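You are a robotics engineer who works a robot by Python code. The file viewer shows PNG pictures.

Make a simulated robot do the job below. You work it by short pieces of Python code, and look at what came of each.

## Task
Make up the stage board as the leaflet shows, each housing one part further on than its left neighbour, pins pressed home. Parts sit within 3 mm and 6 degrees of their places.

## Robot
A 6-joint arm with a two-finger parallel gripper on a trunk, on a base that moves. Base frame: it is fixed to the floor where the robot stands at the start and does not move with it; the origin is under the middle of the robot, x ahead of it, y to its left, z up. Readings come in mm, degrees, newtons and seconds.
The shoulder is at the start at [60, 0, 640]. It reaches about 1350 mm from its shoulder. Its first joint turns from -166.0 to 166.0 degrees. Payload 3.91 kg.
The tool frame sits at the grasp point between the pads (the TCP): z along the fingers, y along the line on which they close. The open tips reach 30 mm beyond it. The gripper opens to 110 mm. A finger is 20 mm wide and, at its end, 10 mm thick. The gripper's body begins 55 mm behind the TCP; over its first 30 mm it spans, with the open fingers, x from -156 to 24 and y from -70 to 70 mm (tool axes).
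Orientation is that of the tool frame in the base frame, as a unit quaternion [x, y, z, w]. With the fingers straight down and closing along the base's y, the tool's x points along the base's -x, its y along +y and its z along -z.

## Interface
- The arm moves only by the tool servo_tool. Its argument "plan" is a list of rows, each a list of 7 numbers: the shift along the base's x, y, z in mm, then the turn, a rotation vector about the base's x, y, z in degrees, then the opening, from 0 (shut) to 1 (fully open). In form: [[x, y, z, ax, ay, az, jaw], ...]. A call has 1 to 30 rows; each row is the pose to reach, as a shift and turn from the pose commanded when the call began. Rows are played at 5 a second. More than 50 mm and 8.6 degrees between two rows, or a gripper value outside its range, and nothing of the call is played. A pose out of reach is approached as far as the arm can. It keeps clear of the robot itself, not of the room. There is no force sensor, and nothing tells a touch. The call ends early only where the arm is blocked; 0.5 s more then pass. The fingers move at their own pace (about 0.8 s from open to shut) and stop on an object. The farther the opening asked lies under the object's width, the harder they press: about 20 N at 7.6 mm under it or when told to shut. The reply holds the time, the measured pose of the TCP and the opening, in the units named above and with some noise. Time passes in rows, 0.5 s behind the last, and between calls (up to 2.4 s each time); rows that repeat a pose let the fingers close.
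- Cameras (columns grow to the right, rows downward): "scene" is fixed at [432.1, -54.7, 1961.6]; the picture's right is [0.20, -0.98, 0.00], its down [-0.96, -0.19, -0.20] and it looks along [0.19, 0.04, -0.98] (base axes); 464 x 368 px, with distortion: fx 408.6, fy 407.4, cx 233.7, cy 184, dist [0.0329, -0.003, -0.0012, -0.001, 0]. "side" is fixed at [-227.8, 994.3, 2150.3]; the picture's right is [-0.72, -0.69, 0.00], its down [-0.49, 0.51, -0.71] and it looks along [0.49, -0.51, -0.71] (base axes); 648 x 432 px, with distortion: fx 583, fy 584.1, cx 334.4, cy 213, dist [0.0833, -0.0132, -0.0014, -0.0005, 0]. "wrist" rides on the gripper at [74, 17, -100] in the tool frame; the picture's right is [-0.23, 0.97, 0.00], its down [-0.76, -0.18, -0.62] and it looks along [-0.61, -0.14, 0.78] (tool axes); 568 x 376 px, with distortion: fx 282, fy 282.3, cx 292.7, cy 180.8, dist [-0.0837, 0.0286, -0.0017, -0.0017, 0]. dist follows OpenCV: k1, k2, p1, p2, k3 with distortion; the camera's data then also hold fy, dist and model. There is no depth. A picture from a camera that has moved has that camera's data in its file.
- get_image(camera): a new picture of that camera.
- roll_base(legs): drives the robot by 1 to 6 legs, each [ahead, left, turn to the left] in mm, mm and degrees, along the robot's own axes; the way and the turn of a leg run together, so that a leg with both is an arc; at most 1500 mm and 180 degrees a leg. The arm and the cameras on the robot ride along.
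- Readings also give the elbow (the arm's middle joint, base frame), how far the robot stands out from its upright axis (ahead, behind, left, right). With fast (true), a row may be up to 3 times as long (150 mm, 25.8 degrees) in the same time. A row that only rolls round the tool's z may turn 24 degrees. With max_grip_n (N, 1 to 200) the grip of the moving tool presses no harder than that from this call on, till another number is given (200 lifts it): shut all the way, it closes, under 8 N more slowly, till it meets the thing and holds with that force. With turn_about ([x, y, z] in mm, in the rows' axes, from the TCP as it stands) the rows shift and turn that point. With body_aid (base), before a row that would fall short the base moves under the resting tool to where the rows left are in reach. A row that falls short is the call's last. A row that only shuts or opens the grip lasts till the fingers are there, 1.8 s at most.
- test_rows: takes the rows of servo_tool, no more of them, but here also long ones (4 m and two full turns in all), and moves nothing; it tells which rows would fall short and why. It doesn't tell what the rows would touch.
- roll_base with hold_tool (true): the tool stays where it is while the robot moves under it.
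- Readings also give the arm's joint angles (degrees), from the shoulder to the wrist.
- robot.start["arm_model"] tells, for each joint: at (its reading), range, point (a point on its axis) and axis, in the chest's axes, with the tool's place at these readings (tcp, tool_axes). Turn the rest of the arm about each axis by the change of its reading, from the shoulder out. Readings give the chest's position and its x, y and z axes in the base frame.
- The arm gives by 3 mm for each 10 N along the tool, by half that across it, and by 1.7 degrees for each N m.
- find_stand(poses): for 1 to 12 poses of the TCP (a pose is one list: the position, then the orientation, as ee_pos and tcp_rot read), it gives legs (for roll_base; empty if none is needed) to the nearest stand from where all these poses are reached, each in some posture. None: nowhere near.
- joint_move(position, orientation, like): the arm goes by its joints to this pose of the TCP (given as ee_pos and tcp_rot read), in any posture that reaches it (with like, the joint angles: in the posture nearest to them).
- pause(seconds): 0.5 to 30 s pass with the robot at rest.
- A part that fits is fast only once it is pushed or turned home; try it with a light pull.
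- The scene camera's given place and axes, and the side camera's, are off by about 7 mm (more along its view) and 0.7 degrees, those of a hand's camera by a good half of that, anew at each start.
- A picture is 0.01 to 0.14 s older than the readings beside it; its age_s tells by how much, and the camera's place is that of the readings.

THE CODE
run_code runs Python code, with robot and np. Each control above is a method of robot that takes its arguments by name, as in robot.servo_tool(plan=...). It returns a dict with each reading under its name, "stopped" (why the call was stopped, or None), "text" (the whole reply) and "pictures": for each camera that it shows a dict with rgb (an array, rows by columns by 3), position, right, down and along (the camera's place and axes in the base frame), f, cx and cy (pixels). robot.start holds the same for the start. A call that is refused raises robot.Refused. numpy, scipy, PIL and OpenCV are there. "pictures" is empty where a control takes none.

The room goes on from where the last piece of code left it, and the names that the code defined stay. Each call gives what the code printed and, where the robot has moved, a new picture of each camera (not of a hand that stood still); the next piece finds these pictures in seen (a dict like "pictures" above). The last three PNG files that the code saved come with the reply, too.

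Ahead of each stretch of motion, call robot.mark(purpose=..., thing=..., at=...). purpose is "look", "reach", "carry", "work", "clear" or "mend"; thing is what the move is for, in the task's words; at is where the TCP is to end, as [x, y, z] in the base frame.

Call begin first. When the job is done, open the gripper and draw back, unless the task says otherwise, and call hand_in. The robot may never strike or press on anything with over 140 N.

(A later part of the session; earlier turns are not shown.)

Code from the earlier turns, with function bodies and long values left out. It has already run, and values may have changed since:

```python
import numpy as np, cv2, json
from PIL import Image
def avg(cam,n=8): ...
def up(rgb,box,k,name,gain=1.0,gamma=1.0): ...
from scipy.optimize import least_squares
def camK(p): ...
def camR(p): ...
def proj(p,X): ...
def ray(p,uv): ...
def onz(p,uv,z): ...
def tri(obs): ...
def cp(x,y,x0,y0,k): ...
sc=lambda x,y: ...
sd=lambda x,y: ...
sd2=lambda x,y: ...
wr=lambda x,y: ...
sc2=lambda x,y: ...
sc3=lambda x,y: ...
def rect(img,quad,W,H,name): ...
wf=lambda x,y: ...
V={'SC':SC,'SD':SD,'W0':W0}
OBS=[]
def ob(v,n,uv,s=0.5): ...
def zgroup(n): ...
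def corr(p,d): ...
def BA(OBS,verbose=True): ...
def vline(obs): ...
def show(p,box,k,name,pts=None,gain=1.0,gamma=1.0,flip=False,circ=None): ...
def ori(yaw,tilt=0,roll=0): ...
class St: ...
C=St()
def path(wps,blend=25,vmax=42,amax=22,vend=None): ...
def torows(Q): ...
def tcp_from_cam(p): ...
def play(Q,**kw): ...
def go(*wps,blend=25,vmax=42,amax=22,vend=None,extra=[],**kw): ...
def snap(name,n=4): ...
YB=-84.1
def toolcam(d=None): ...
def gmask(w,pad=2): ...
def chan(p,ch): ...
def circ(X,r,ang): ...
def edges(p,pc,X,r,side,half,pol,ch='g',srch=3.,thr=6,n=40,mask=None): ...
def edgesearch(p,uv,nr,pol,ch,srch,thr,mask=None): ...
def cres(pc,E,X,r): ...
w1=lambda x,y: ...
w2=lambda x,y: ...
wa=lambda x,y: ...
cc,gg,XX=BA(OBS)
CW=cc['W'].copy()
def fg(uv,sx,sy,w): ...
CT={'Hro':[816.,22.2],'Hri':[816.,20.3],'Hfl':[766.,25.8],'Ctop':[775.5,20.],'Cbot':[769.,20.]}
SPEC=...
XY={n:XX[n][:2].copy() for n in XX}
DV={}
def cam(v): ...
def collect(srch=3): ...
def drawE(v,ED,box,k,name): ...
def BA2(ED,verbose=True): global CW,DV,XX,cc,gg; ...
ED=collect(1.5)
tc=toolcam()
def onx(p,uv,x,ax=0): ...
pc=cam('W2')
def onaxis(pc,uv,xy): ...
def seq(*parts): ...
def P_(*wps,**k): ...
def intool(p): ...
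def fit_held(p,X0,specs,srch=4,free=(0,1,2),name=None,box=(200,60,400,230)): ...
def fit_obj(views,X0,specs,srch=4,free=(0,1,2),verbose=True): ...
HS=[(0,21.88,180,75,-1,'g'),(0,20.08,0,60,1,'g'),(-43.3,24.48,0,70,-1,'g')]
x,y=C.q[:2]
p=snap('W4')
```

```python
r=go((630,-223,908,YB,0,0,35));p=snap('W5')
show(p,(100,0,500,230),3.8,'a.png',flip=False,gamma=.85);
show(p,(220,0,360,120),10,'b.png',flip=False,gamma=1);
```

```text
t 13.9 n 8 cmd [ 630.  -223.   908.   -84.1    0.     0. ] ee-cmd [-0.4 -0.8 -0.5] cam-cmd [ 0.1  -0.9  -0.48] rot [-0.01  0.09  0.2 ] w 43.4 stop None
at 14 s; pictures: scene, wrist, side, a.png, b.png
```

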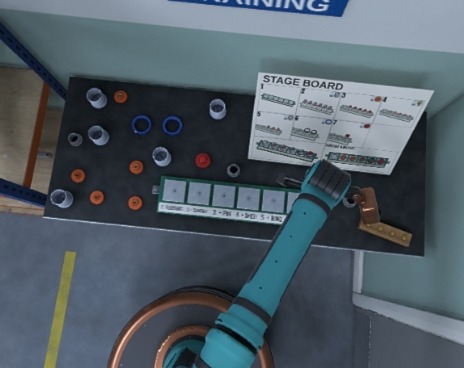

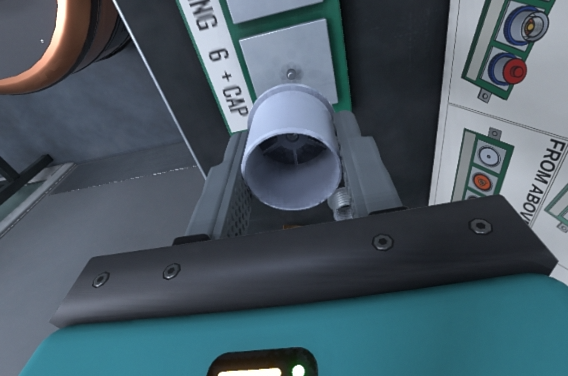

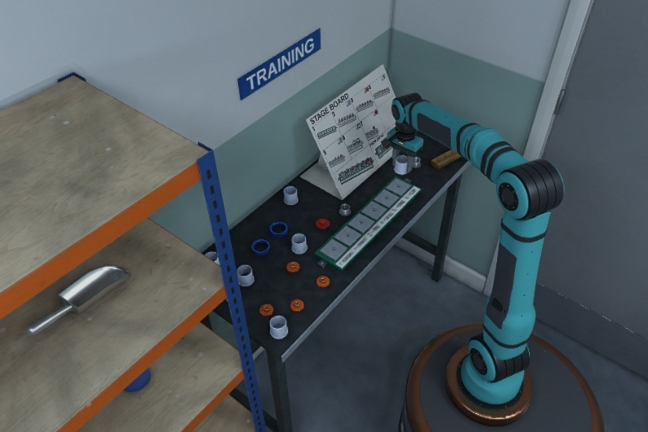

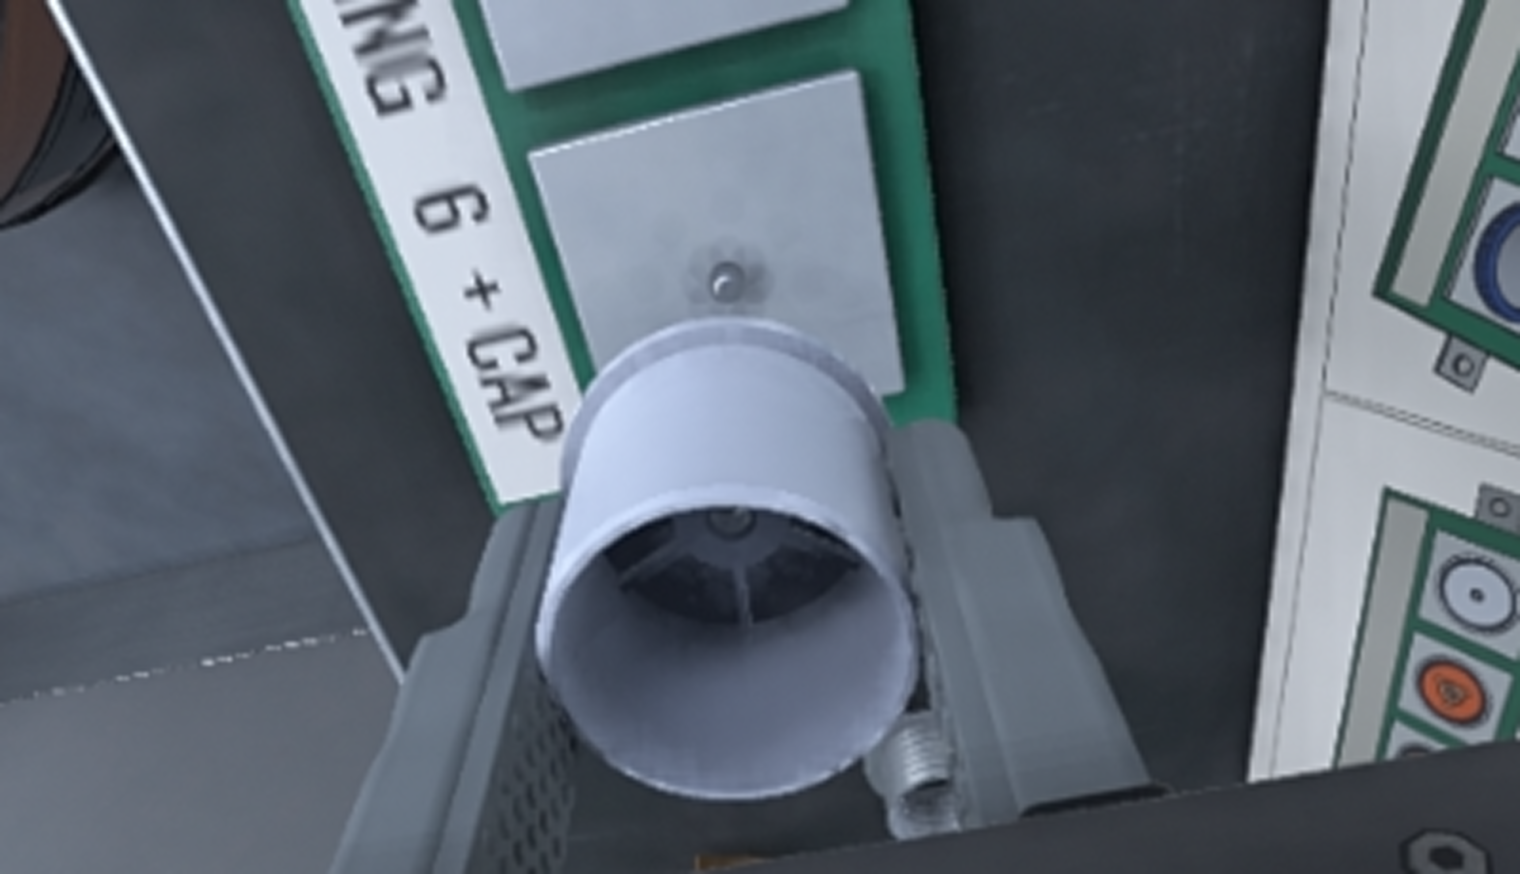

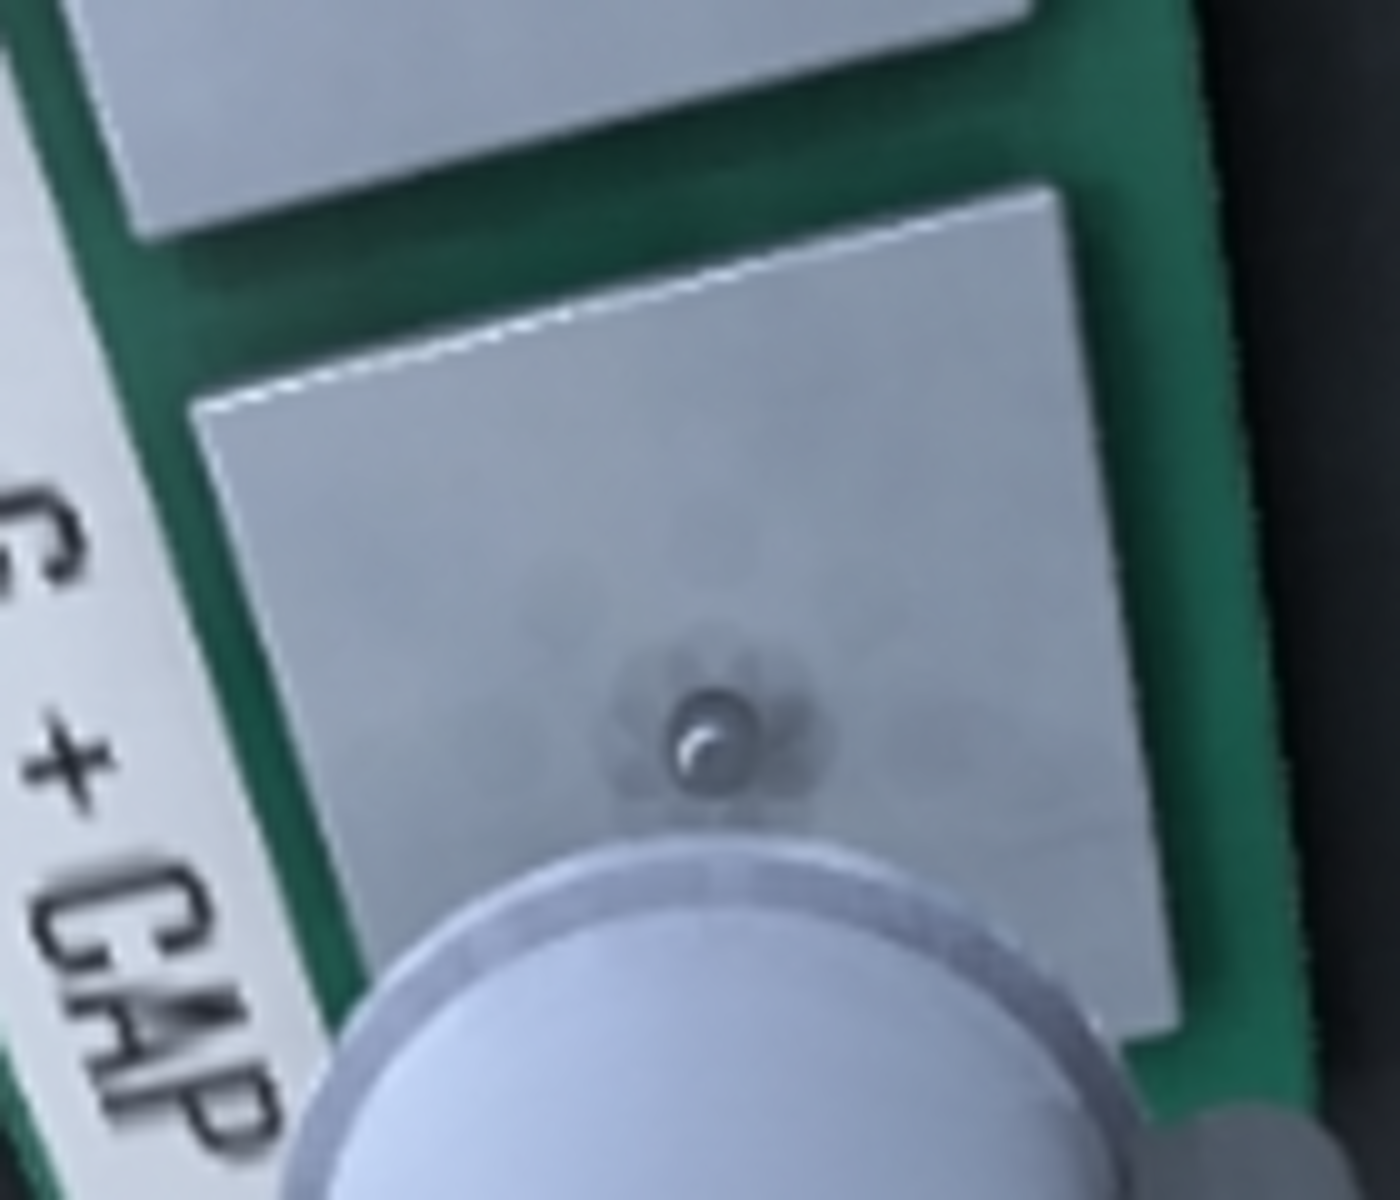

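```python
im=show(p,(430,0,568,215),7,None);Image.fromarray(np.ascontiguousarray(np.rot90(im))).save('a.png')
# board model: centre of pad 1 (x,y), angle, pitch, half size, z
BD=np.array([593.5,143.5,5.8,72.2,31.,793.])
def padc(k,B=None):
    B=BD if B is None else B;a=np.radians(B[2]);return np.array([B[0]+(k-1)*B[3]*np.sin(a),B[1]-(k-1)*B[3]*np.cos(a),B[5]])
def padedge(k,e,t,B=None):
    B=BD if B is None else B;a=np.radians(B[2]+90*e);n=np.array([np.cos(a),np.sin(a),0]);d=np.array([-n[1],n[0],0])
    return padc(k,B)+n*B[4]+np.outer(t,d)*B[4],n
def heldmask(p,X,r0=26,h=44):
    m=gmask(p['width']).astype(np.uint8);a=np.linspace(0,6.28,30)
    pts=np.vstack([circ([X[0],-X[1],-X[2]],r0-2,a),circ([X[0],-X[1],-X[2]+h],r0,a)])
    cv2.fillConvexPoly(m,cv2.convexHull(np.int32(proj(toolcam(),pts))),1);return cv2.dilate(m,np.ones((5,5),np.uint8))>0
for v in('W4','W5'): V[v]['mask']=heldmask(V[v],[1.3,.3,3.1])
def padpts(v,ks,srch=3,B=None):
    p=V[v];pc=cam(v);out=[]
    for k in ks:
        for e in range(4):
            X,n=padedge(k,e,np.linspace(-.85,.85,14),B);uv=proj(pc,X);t=proj(pc,X+np.array([-n[1],n[0],0]))-uv
            nr=np.c_[t[:,1],-t[:,0]];nr/=np.linalg.norm(nr,axis=1)[:,None];nr*=np.sign(np.sum(nr*(proj(pc,X+n)-uv),1))[:,None]
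            E=edgesearch(p,uv,nr,-1,'R',srch,10,p.get('mask'))
            if len(E)>2: out.append((v,k,e,E))
    return out
def padres(pc,k,e,E,B):
    X,n=padedge(k,e,[0.],B);Y=np.atleast_2d(onz(pc,E,B[5]));dd=(Y-X[0])@n
    Z=Y-np.outer(dd,n);uv=proj(pc,Z);t=proj(pc,Z+np.array([-n[1],n[0],0]))-uv
    nr=np.c_[t[:,1],-t[:,0]];nr/=np.linalg.norm(nr,axis=1)[:,None];nr*=np.sign(np.sum(nr*(proj(pc,Z+n)-uv),1))[:,None]
    return np.sum((E-uv)*nr,1)
PV={'W0':[3,4,5,6],'W1':[1],'W4':[2,3,5],'W5':[5,6]}
for s_ in(4,2.5,1.5):
    PE=sum([padpts(v,ks,s_) for v,ks in PV.items()],[])
    S=least_squares(lambda B:np.concatenate([padres(cam(v),k,e,E,B) for v,k,e,E in PE]),BD,loss='cauchy',f_scale=.7);BD=S.x;print(BD,np.median(np.abs(S.fun)))
for v,k,e,E in PE: print(v,k,e,len(E),np.round(np.median(padres(cam(v),k,e,E,BD)),2),end=' | ')
print([padc(k) for k in range(1,7)])
b5=lambda x,y:cp(x,y,220,0,10)
print('stud6',onz(cam('W5'),b5(714,742),BD[5]+2),'stud2',onz(cam('W4'),cp(673,44,100,0,3.8),BD[5]+2))
show(V['W5'],(200,0,400,150),7,'b.png',np.vstack([e[3] for e in PE if e[0]=='W5']+[proj(cam('W5'),padc(6))]));
```

```text
[594.18 143.44   5.59  72.07  31.13 794.09] 0.1812621577468695
[594.21 143.45   5.59  72.07  31.12 794.11] 0.23680074537318957
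[594.23 143.44   5.58  72.07  31.11 794.1 ] 0.23693980559921213
W0 3 1 3 -0.25 | W0 3 2 14 0.44 | W0 3 3 11 0.13 | W0 4 0 10 -0.12 | W0 4 1 13 -0.13 | W0 4 2 14 0.5 | W0 4 3 14 0.13 | W0 5 0 14 -0.12 | W0 5 1 14 -0.07 | W0 5 2 14 0.25 | W0 5 3 14 0.13 | W0 6 0 14 0.0 | W0 6 1 14 0.12 | W0 6 2 10 0.5 | W0 6 3 11 0.25 | W1 1 1 14 0.25 | W1 1 2 12 0.64 | W4 2 0 7 0.36 | W4 2 2 10 -0.1 | W4 2 3 14 -0.13 | W4 3 0 8 0.49 | W4 3 1 14 -0.37 | W4 5 1 3 -0.25 | W5 5 2 3 0.13 | W5 5 3 14 -0.74 | W5 6 0 14 0.13 | W5 6 1 14 -0.19 | W5 6 2 9 0.0 | [array([594.23, 143.44, 794.1 ]), array([601.24,  71.71, 794.1 ]), array([608.25,  -0.02, 794.1 ]), array([615.27, -71.74, 794.1 ]), array([ 622.28, -143.47,  794.1 ]), array([ 629.29, -215.2 ,  794.1 ])]
stud6 [ 629.33 -215.42  796.1 ] stud2 [601.43  71.77 796.1 ]
at 14 s; pictures: a.png, b.png
```

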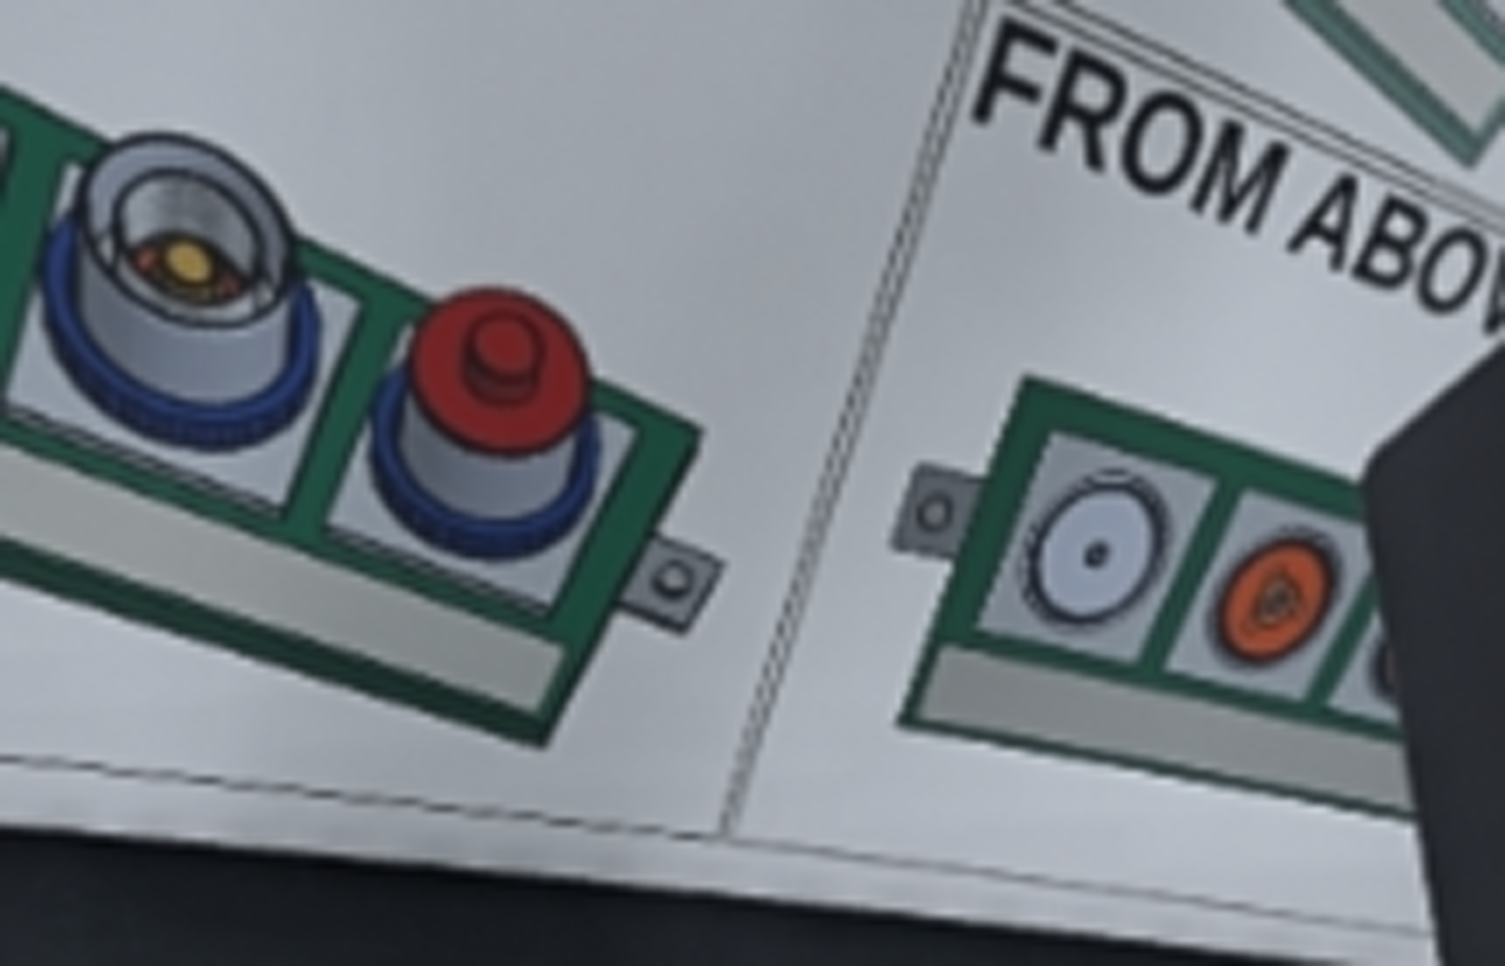

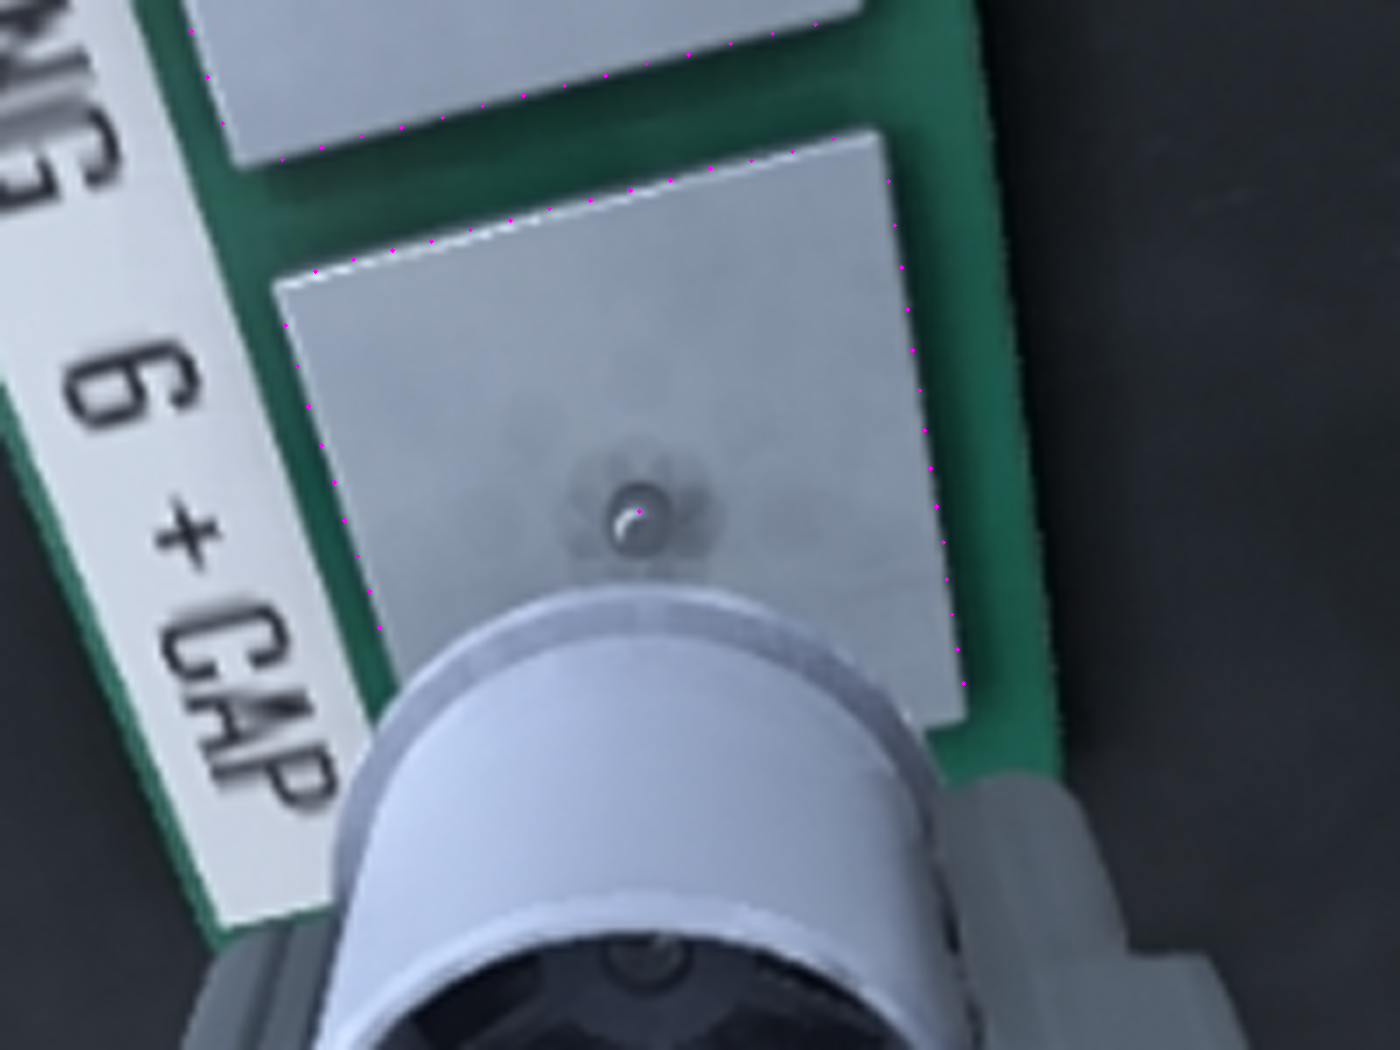

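```python
def inbase(h,q=None):
    q=C.q if q is None else q
    return ori(*q[3:6])@(np.array(h)*[1,-1,-1])
def heldpos(p,h):
    t,Rt=tcp_from_cam(p);return t+Rt@(np.array(h)*[1,-1,-1])
held=fit_held(V['W5'],[1.3,0,3],HS)
held=np.array([1.3,.35,3.1])
T=padc(6)-inbase(held)
r=go((T[0],T[1],868,YB,0,0,35),(T[0],T[1],843,YB,0,0,35),vend=8);p=snap('W6');p['mask']=heldmask(p,held)
print('held at',heldpos(p,held)-padc(6))
def padfit(v,ks,free=(0,1)):
    B=BD.copy();free=list(free)
    for s_ in(4,2):
        PE=padpts(v,ks,s_,B)
        def f(x):
            b=B.copy();b[free]=x;return np.concatenate([padres(cam(v),k,e,E,b) for _,k,e,E in PE])
        S=least_squares(f,B[free],loss='cauchy',f_scale=.7);B[free]=S.x
    print('board diff',B-BD,[(k,e,len(E),round(float(np.median(padres(cam(v),k,e,E,B))),2)) for _,k,e,E in PE]);return B
padfit('W6',[5,6]);padfit('W6',[5,6],(0,1,5));
show(p,(150,0,450,230),5,'a.png');
```

```text
fit [1.69 0.3  3.63] n [32, 35, 29] med 0.23 per [-0.11, -0.25, 0.27]
t 15.5 n 5 cmd [ 629.77 -216.46  843.    -84.1     0.      0.  ] ee-cmd [-2.07 -0.24  0.3 ] cam-cmd [-2.22  0.41  0.3 ] rot [0.02 0.12 0.13] w 43.4 stop None
held at [-2.21  0.41 52.3 ]
board diff [-0.63  0.62  0.    0.    0.    0.  ] [(5, 2, 6, 0.13), (5, 3, 14, -0.44), (6, 0, 6, 0.12), (6, 1, 14, -0.63), (6, 2, 6, 0.0)]
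board diff [-0.57  0.73  0.    0.    0.    0.42] [(5, 2, 6, -0.04), (5, 3, 14, -0.37), (6, 0, 6, -0.19), (6, 1, 14, -0.63), (6, 2, 6, -0.11)]
at 15 s; pictures: scene, wrist, side, a.png
```

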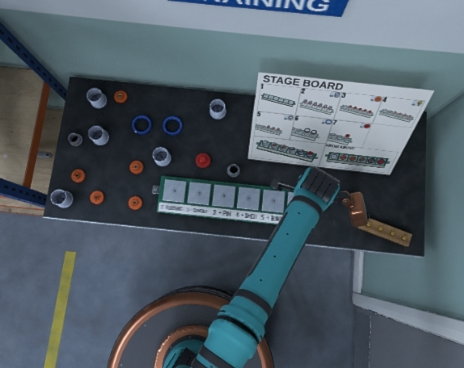

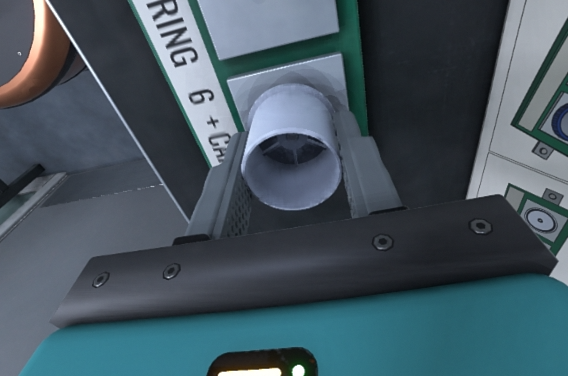

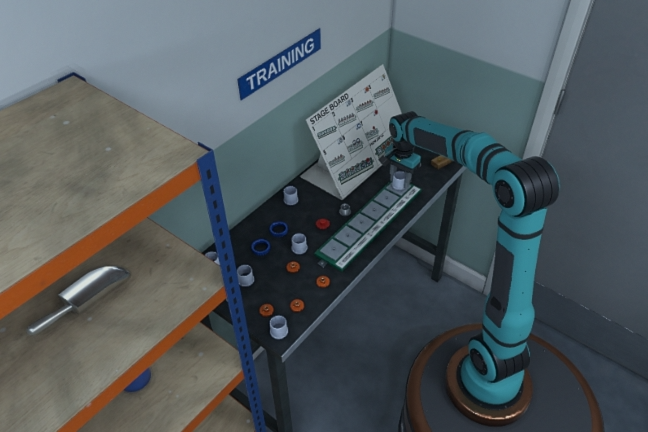

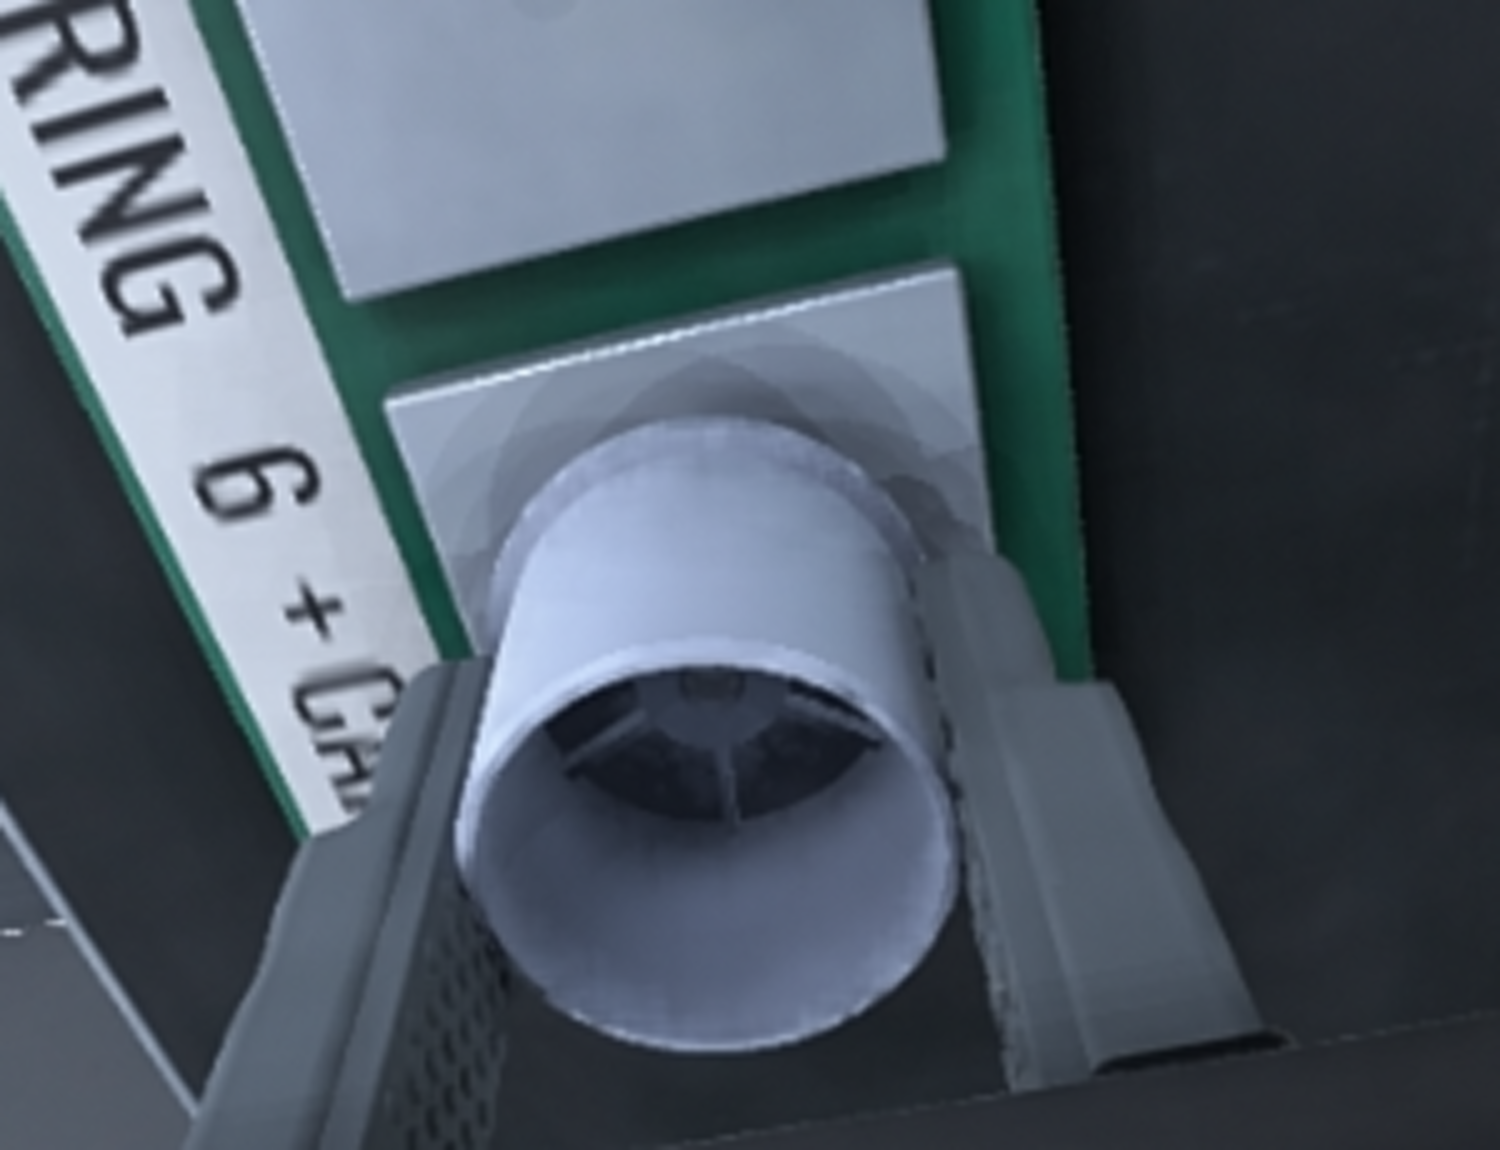

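```python
x,y=C.q[0]+1.5,C.q[1]
r=play([np.array([x,y,z,YB,0,0,35]) for z in(841.5,838.5,835.8,833.8)]);p=snap('W7');p['mask']=heldmask(p,held)
print('held at',heldpos(p,held)-padc(6))
padfit('W7',[5,6]);padfit('W7',[5,6],(0,1,5));h2=fit_held(p,held,HS)
show(p,(150,0,450,230),5,'a.png');
```

```text
t 16.5 n 4 cmd [ 631.27 -216.46  833.8   -84.1     0.      0.  ] ee-cmd [-1.27 -0.24  1.4 ] cam-cmd [ 0.49 -1.33  1.35] rot [-0.01  0.18  0.06] w 43.4 stop None
held at [ 1.99 -1.33 44.15]
board diff [ 1.04 -1.12  0.    0.    0.    0.  ] [(5, 0, 3, -0.11), (5, 2, 6, -0.01), (5, 3, 14, -0.41), (6, 0, 5, 0.14), (6, 1, 14, -0.71), (6, 2, 5, 0.11)]
board diff [ 1.08 -1.06  0.    0.    0.    0.27] [(5, 0, 3, -0.26), (5, 2, 6, -0.11), (5, 3, 14, -0.42), (6, 0, 5, 0.1), (6, 1, 14, -0.65), (6, 2, 5, 0.01)]
fit [1.17 0.37 2.99] n [32, 34, 37] med 0.13 per [-0.01, 0.12, -0.63]
at 17 s; pictures: scene, wrist, side, a.png
```

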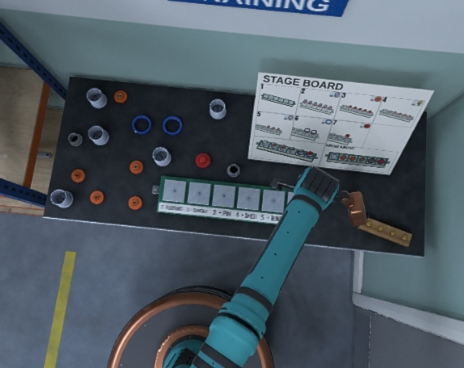

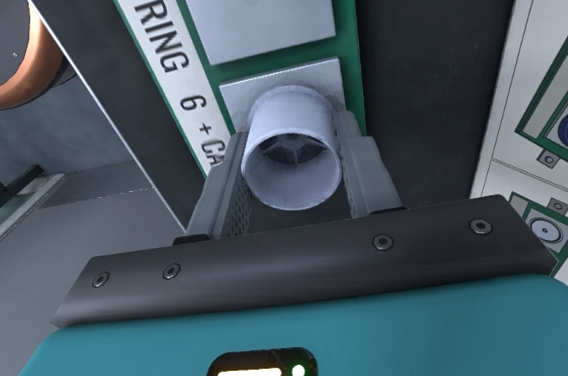

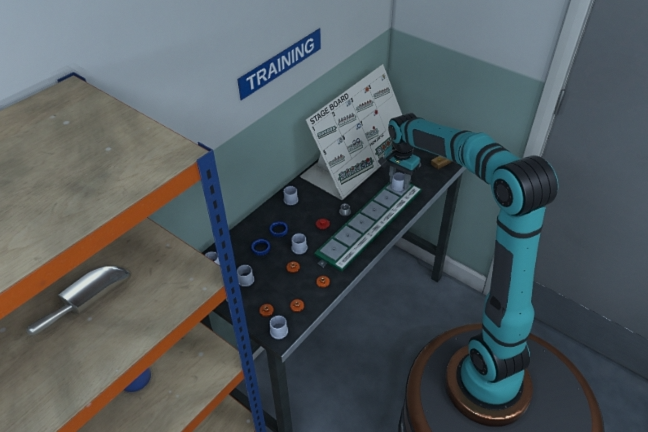

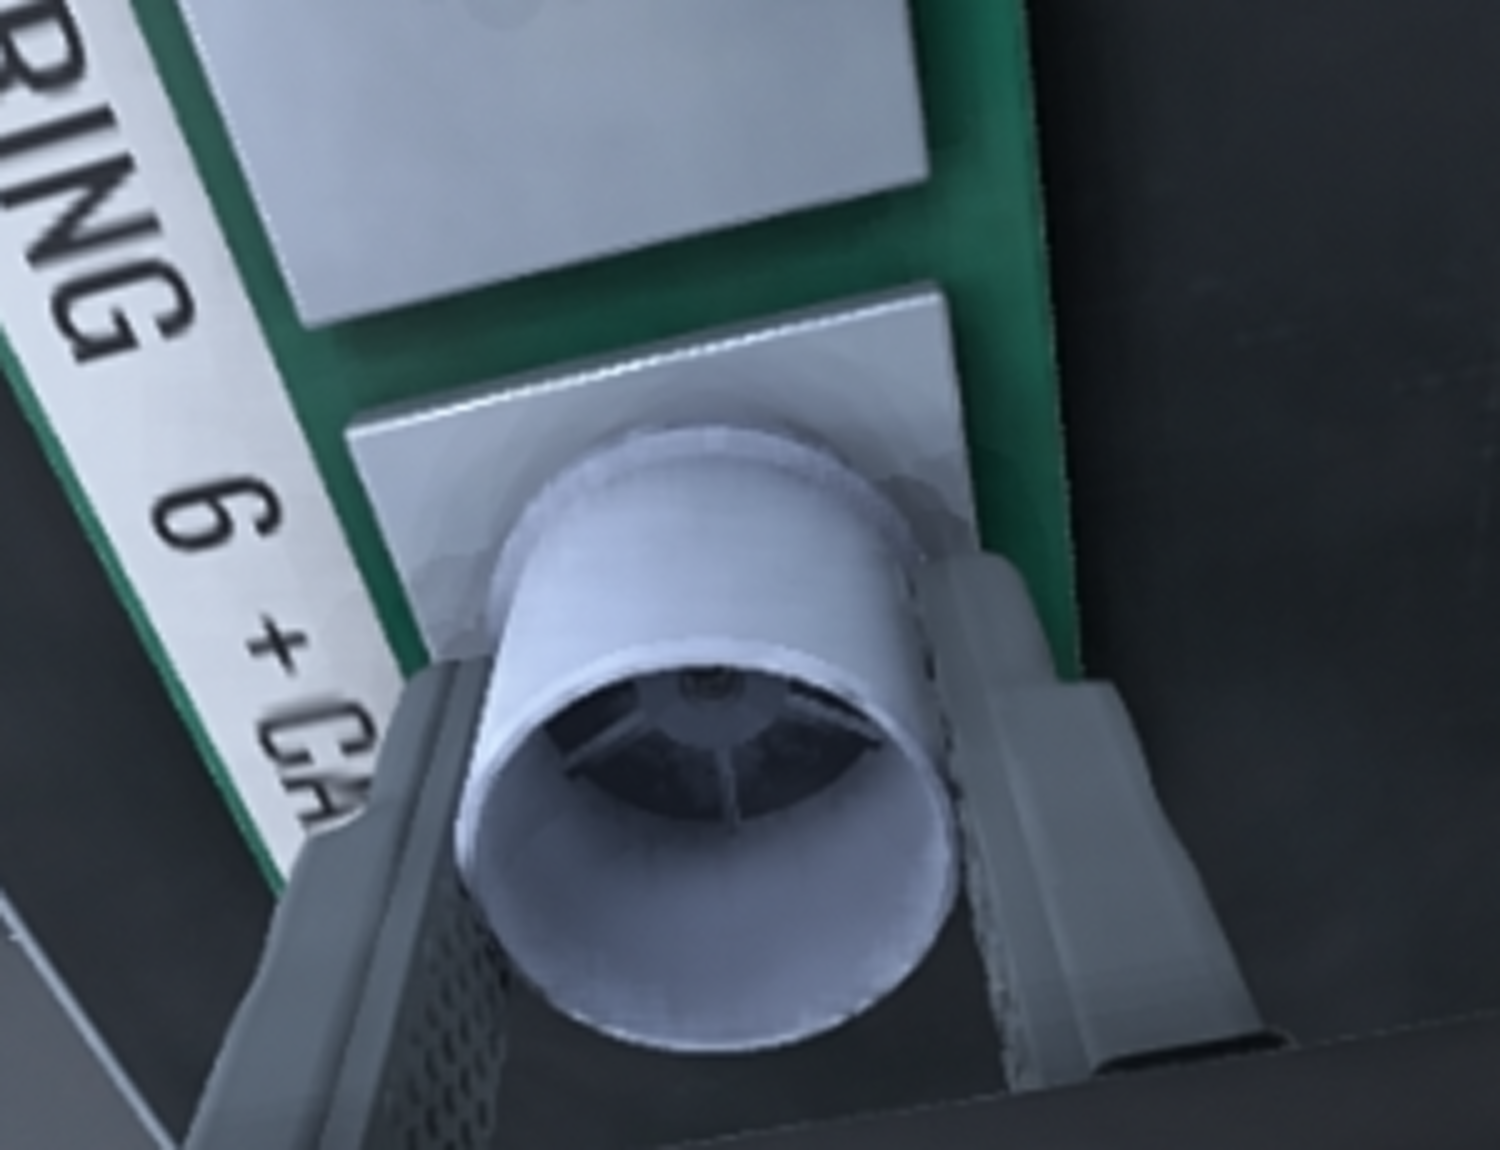

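```python
robot.mark(purpose='clear',thing='housing',at=[631,-216,885])
x,y=C.q[:2]
r=play(seq(('jaw',62),P_((x,y,882,YB,0,0,66))))
p=snap('W8')
def fitH(v,xy,z,free=(0,1,2),spec=None,name=None):
    X,E=fit_obj([(V[v],cam(v))],np.r_[xy,z],spec or HS,4,free)
    if name:
        uv=proj(cam(v),X)[0];x0=int(np.clip(uv[0]-100,0,368));y0=int(np.clip(uv[1]-100,0,200))
        show(V[v],(x0,y0,x0+200,y0+160),6,name,np.vstack([e[3] for e in E]),gamma=.85)
    return X
HS2=HS[:2]
B=padfit('W8',[5,6],(0,1,5));X=fitH('W8',padc(6)[:2],838,spec=HS2,name='a.png');print('rel',X-padc(6,B))
robot.mark(purpose='reach',thing='housing',at=[685,203,817])
x,y=XY['Hc']
r=go((C.q[0]+10,C.q[1]+90,892,YB,0,0,68),(x-4,y-50,885,YB,0,0,68),(x,y,868,YB,0,0,68),blend=40);p=snap('W9')
X=fitH('W9',XY['Hc'],820,name='b.png');X=fitH('W9',XY['Hc'],820,free=(0,1))
```

```text
t 18.0 n 4 cmd [ 631.27 -216.46  882.    -84.1     0.      0.  ] ee-cmd [-1.37 -0.64  1.9 ] cam-cmd [0.07 0.18 2.43] rot [ 0.11 -0.15  0.07] w 65.2 stop None
board diff [0.57 0.31 0.   0.   0.   1.02] [(5, 2, 5, -0.11), (5, 3, 14, -0.38), (6, 0, 14, 0.01), (6, 1, 14, -0.5), (6, 2, 14, -0.11)]
fit [ 630.7  -215.24  838.23] n [40, 40] med 0.12 per [-0.0, -0.0]
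rel [ 0.83 -0.35 43.1 ]
t 21.8 n 12 cmd [684.93 202.59 868.   -84.1    0.     0.  ] ee-cmd [-3.43  0.41  1.5 ] cam-cmd [-1.24  0.9   0.25] rot [0.2  0.12 0.08] w 68.1 stop None
fit [685.07 202.33 819.37] n [40, 40, 40] med 0.13 per [-0.0, -0.01, 0.11]
fit [685.1  202.58 820.  ] n [40, 40, 40] med 0.25 per [-0.25, -0.12, -0.06]
at 22 s; pictures: scene, wrist, side, a.png, b.png
```

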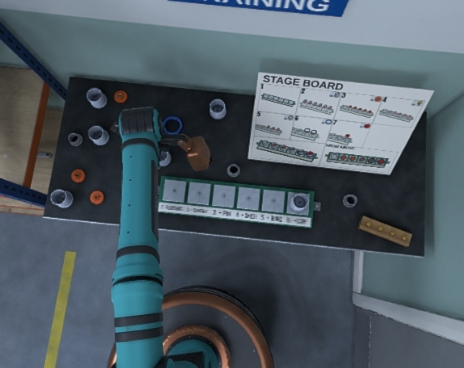

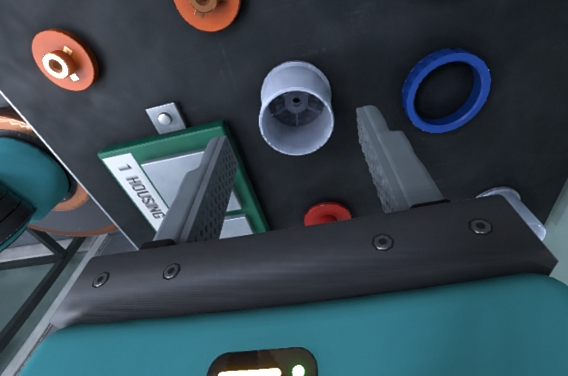

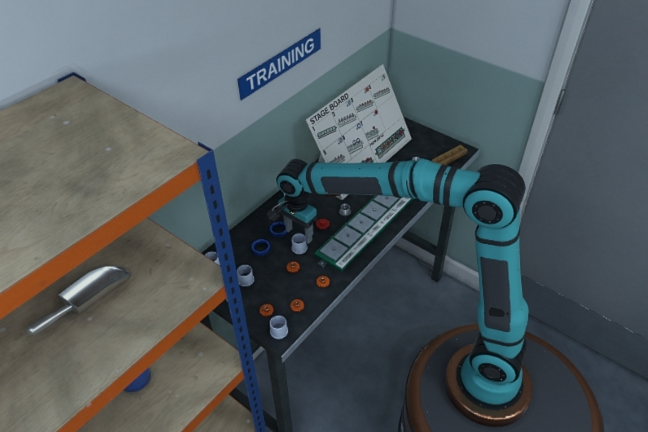

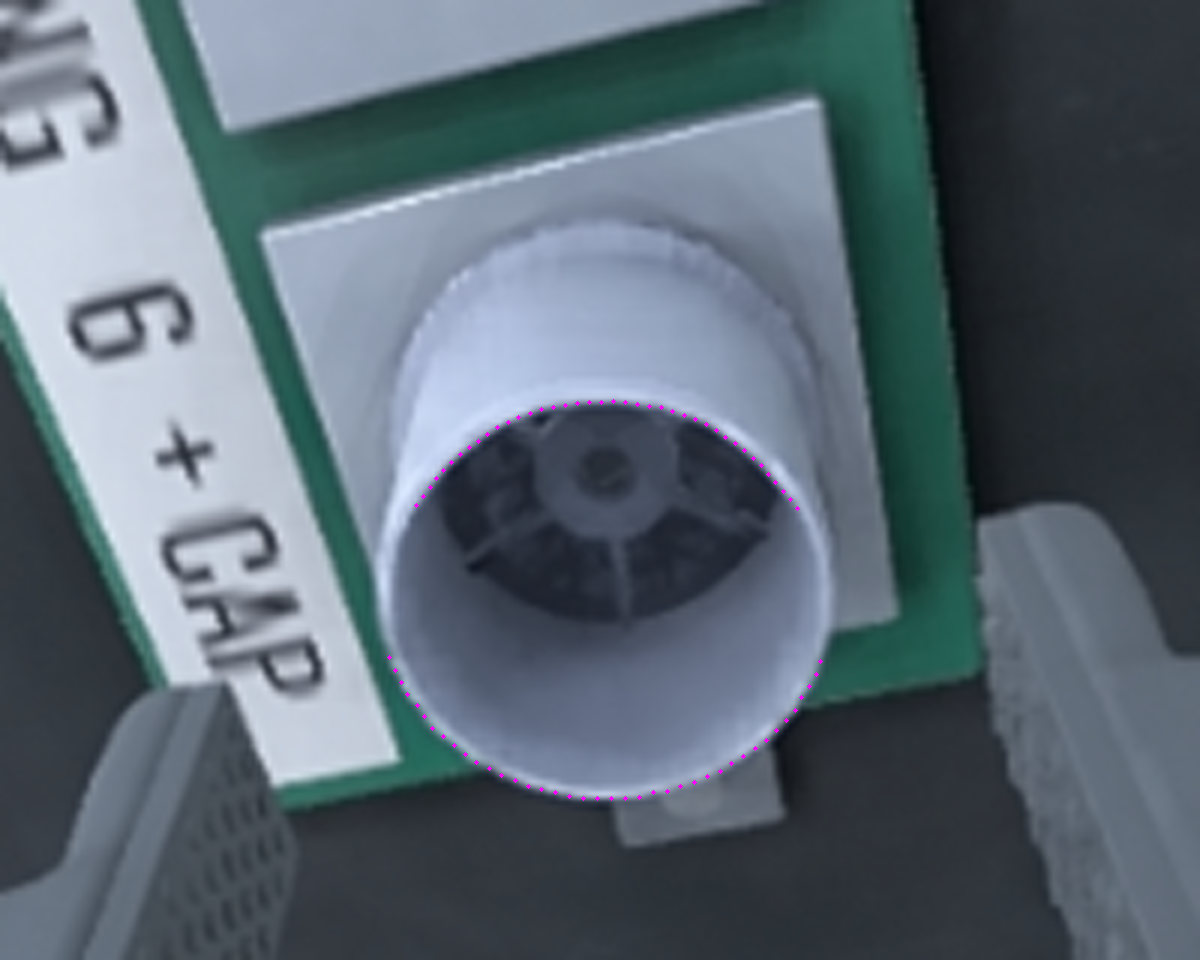

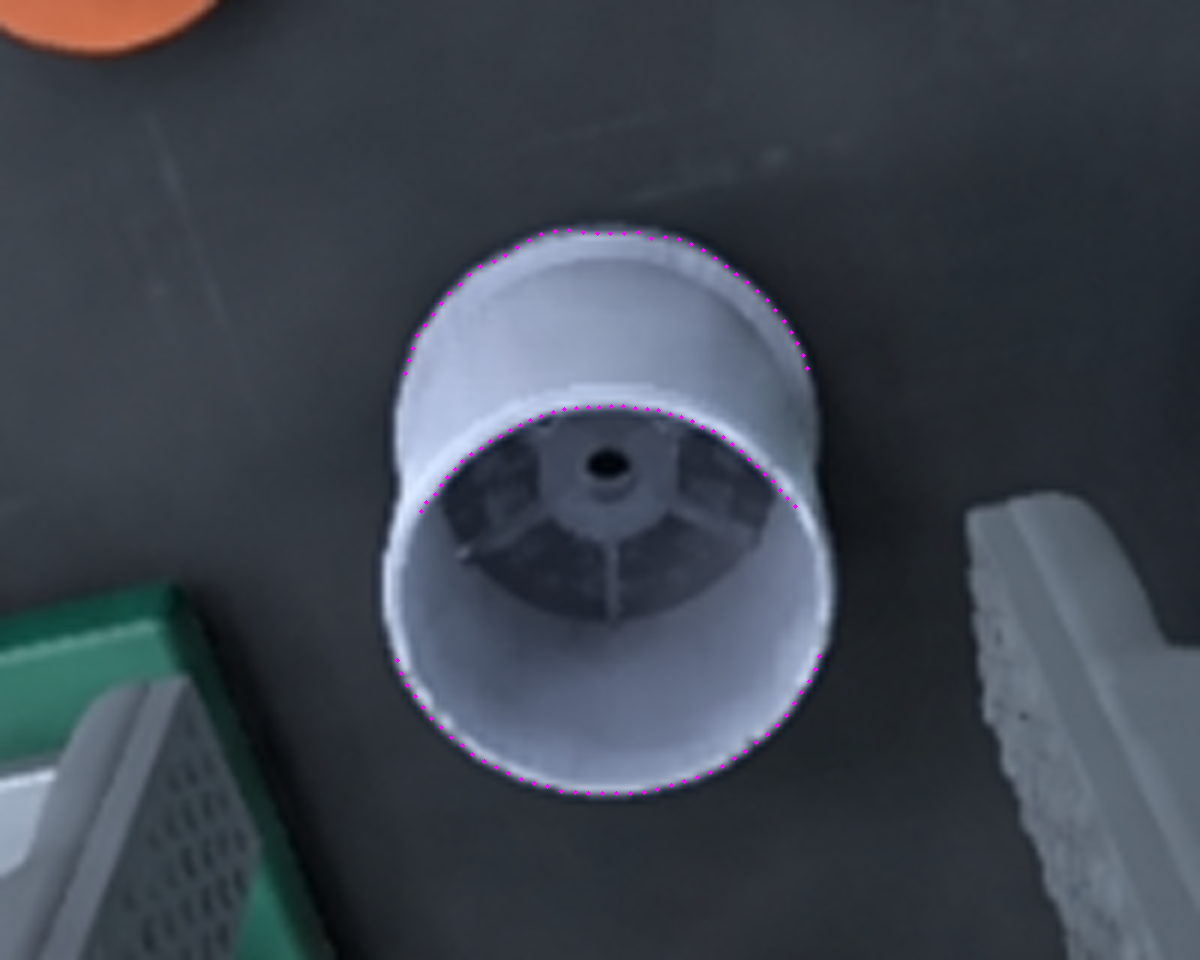

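```python
def camq(q):
    tc=toolcam();R=ori(*q[3:6]);p=dict(tc);p['position']=q[:3]+R@tc['position']
    for k in('right','down','along'): p[k]=R@tc[k]
    return p
def camread(v):
    p=corr(V[v],CW);return corr(p,DV[v]) if v in DV else p
def cam(v): return camq(V[v]['cmd']) if v[0]=='W' else corr(V[v],cc[v[:2]])
NV=[9]
def snapn(n=4):
    NV[0]+=1;v='W%d'%NV[0];snap(v,n);return v
X=fitH('W9',XY['Hc'],820)
for v in('W5','W6','W7','W8'): padfit(v,[5,6],(0,1,5))
def grabH(X,yaw=YB,tilt=0):
    x,y=X[:2];z=X[2]-3.2
    r=play(seq(P_((x,y,z+25,yaw,tilt,0,62),(x,y,z,yaw,tilt,0,58),vend=8),('jaw',35)))
    v=snapn();h=fit_held(V[v],[0,0.3,3.2],HS);return h
held=grabH(X)
def carryH(k,held,via=[]):
    T=padc(k)-inbase(held,np.r_[0,0,0,YB,0,0]);zs=T[2]+43.5
    robot.mark(purpose='carry',thing='housing',at=[round(T[0]),round(T[1]),round(zs)])
    x,y=C.q[:2]
    go((x,y,882,*C.q[3:],35),*via,(T[0],T[1],882,YB,0,0,35),(T[0],T[1],zs+9,YB,0,0,35),blend=30,vend=8)
    v=snapn();V[v]['mask']=heldmask(V[v],held);B=padfit(v,[j for j in(k-1,k) if j>0],(0,1,5))
    h=fit_held(V[v],held,HS2)
    T=padc(k,B)-inbase(held);T[2]+=43.3;print('target-cmd',T-C.q[:3]);return T
T=carryH(5,held)
```

```text
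fit [686.44 201.21 819.1 ] n [40, 40, 40] med 0.13 per [-0.01, 0.01, 0.01]
board diff [0.22 1.19 0.   0.   0.   1.05] [(5, 2, 3, -0.08), (5, 3, 13, -0.4), (6, 0, 14, -0.1), (6, 1, 14, -0.49), (6, 2, 9, -0.09)]
board diff [1.84 0.28 0.   0.   0.   0.03] [(5, 2, 6, -0.13), (5, 3, 14, -0.48), (6, 0, 6, -0.16), (6, 1, 14, -0.57), (6, 2, 5, -0.01)]
board diff [ 0.79  0.25  0.    0.    0.   -1.19] [(5, 0, 3, -0.21), (5, 2, 6, -0.08), (5, 3, 14, -0.45), (6, 0, 5, 0.03), (6, 1, 14, -0.68), (6, 2, 5, 0.04)]
board diff [ 0.27 -0.05  0.    0.    0.   -1.44] [(5, 2, 5, -0.21), (5, 3, 14, -0.4), (6, 0, 14, -0.05), (6, 1, 14, -0.48), (6, 2, 14, 0.03)]
t 23.5 n 5 cmd [686.44 201.21 815.9  -84.1    0.     0.  ] ee-cmd [-2.44 -2.01 -0.1 ] cam-cmd [-1.68 -1.83  0.17] rot [ 0.15 -0.21  0.14] w 43.6 stop None
fit [1.86 0.37 4.83] n [32, 34, 28] med 0.16 per [0.02, -0.04, 0.07]
t 27.4 n 14 cmd [ 622.84 -145.29  841.77  -84.1     0.      0.  ] ee-cmd [ 0.76 -1.41 -0.27] cam-cmd [ 0.51 -1.44  0.74] rot [ 0.19 -0.22  0.06] w 43.6 stop None
board diff [-0.47  0.57  0.    0.    0.    1.17] [(4, 2, 6, -0.09), (4, 3, 14, -0.48), (5, 0, 6, -0.18), (5, 1, 14, -0.58), (5, 2, 6, -0.04)]
fit [1.94 0.45 4.99] n [19, 34] med 0.1 per [-0.01, 0.0]
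target-cmd [-0.47  0.57 -8.03]
at 27 s; pictures: scene, wrist, side
```

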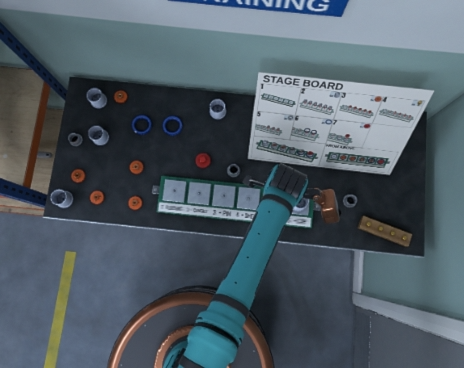

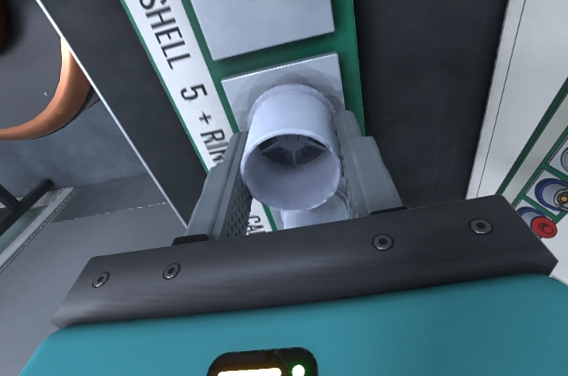

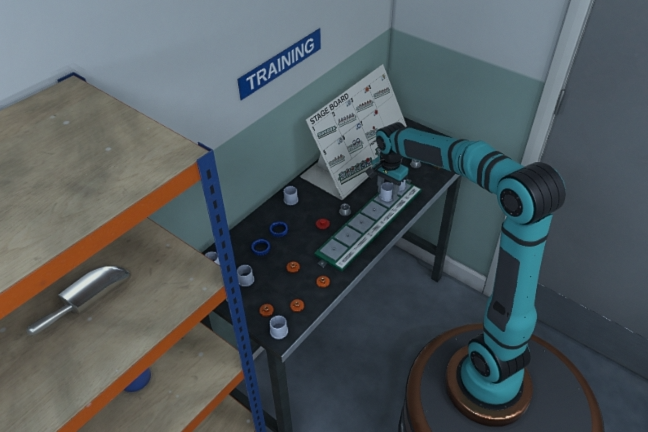

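```python
def asview(p,name):
    q=dict(p);q['f32']=p['rgb'].astype(np.float32);q['cmd']=C.q.copy();q['width']=C.r['width'];V[name]=q;return name
for nm,pp in [('reply',C.r['pictures']['wrist']),('snap',V['W11']),('seen',seen['wrist']),('now',robot.get_image(camera='wrist')['pictures']['wrist'])]:
    v=asview(pp,'Wtmp');V[v]['mask']=heldmask(V[v],held);print(nm,pp['age_s'],pp['position']);padfit(v,[4,5],(0,1,5))
```

```text
Traceback (most recent call last):
  File "code22", line 4, in <module>
    for nm,pp in [('reply',C.r['pictures']['wrist']),('snap',V['W11']),('seen',seen['wrist']),('now',robot.get_image(camera='wrist')['pictures']['wrist'])]:
                           ~~~~~~~~~~~~~~~^^^^^^^^^
KeyError: 'wrist'
at 27 s; pictures: none, as the robot has not moved
```

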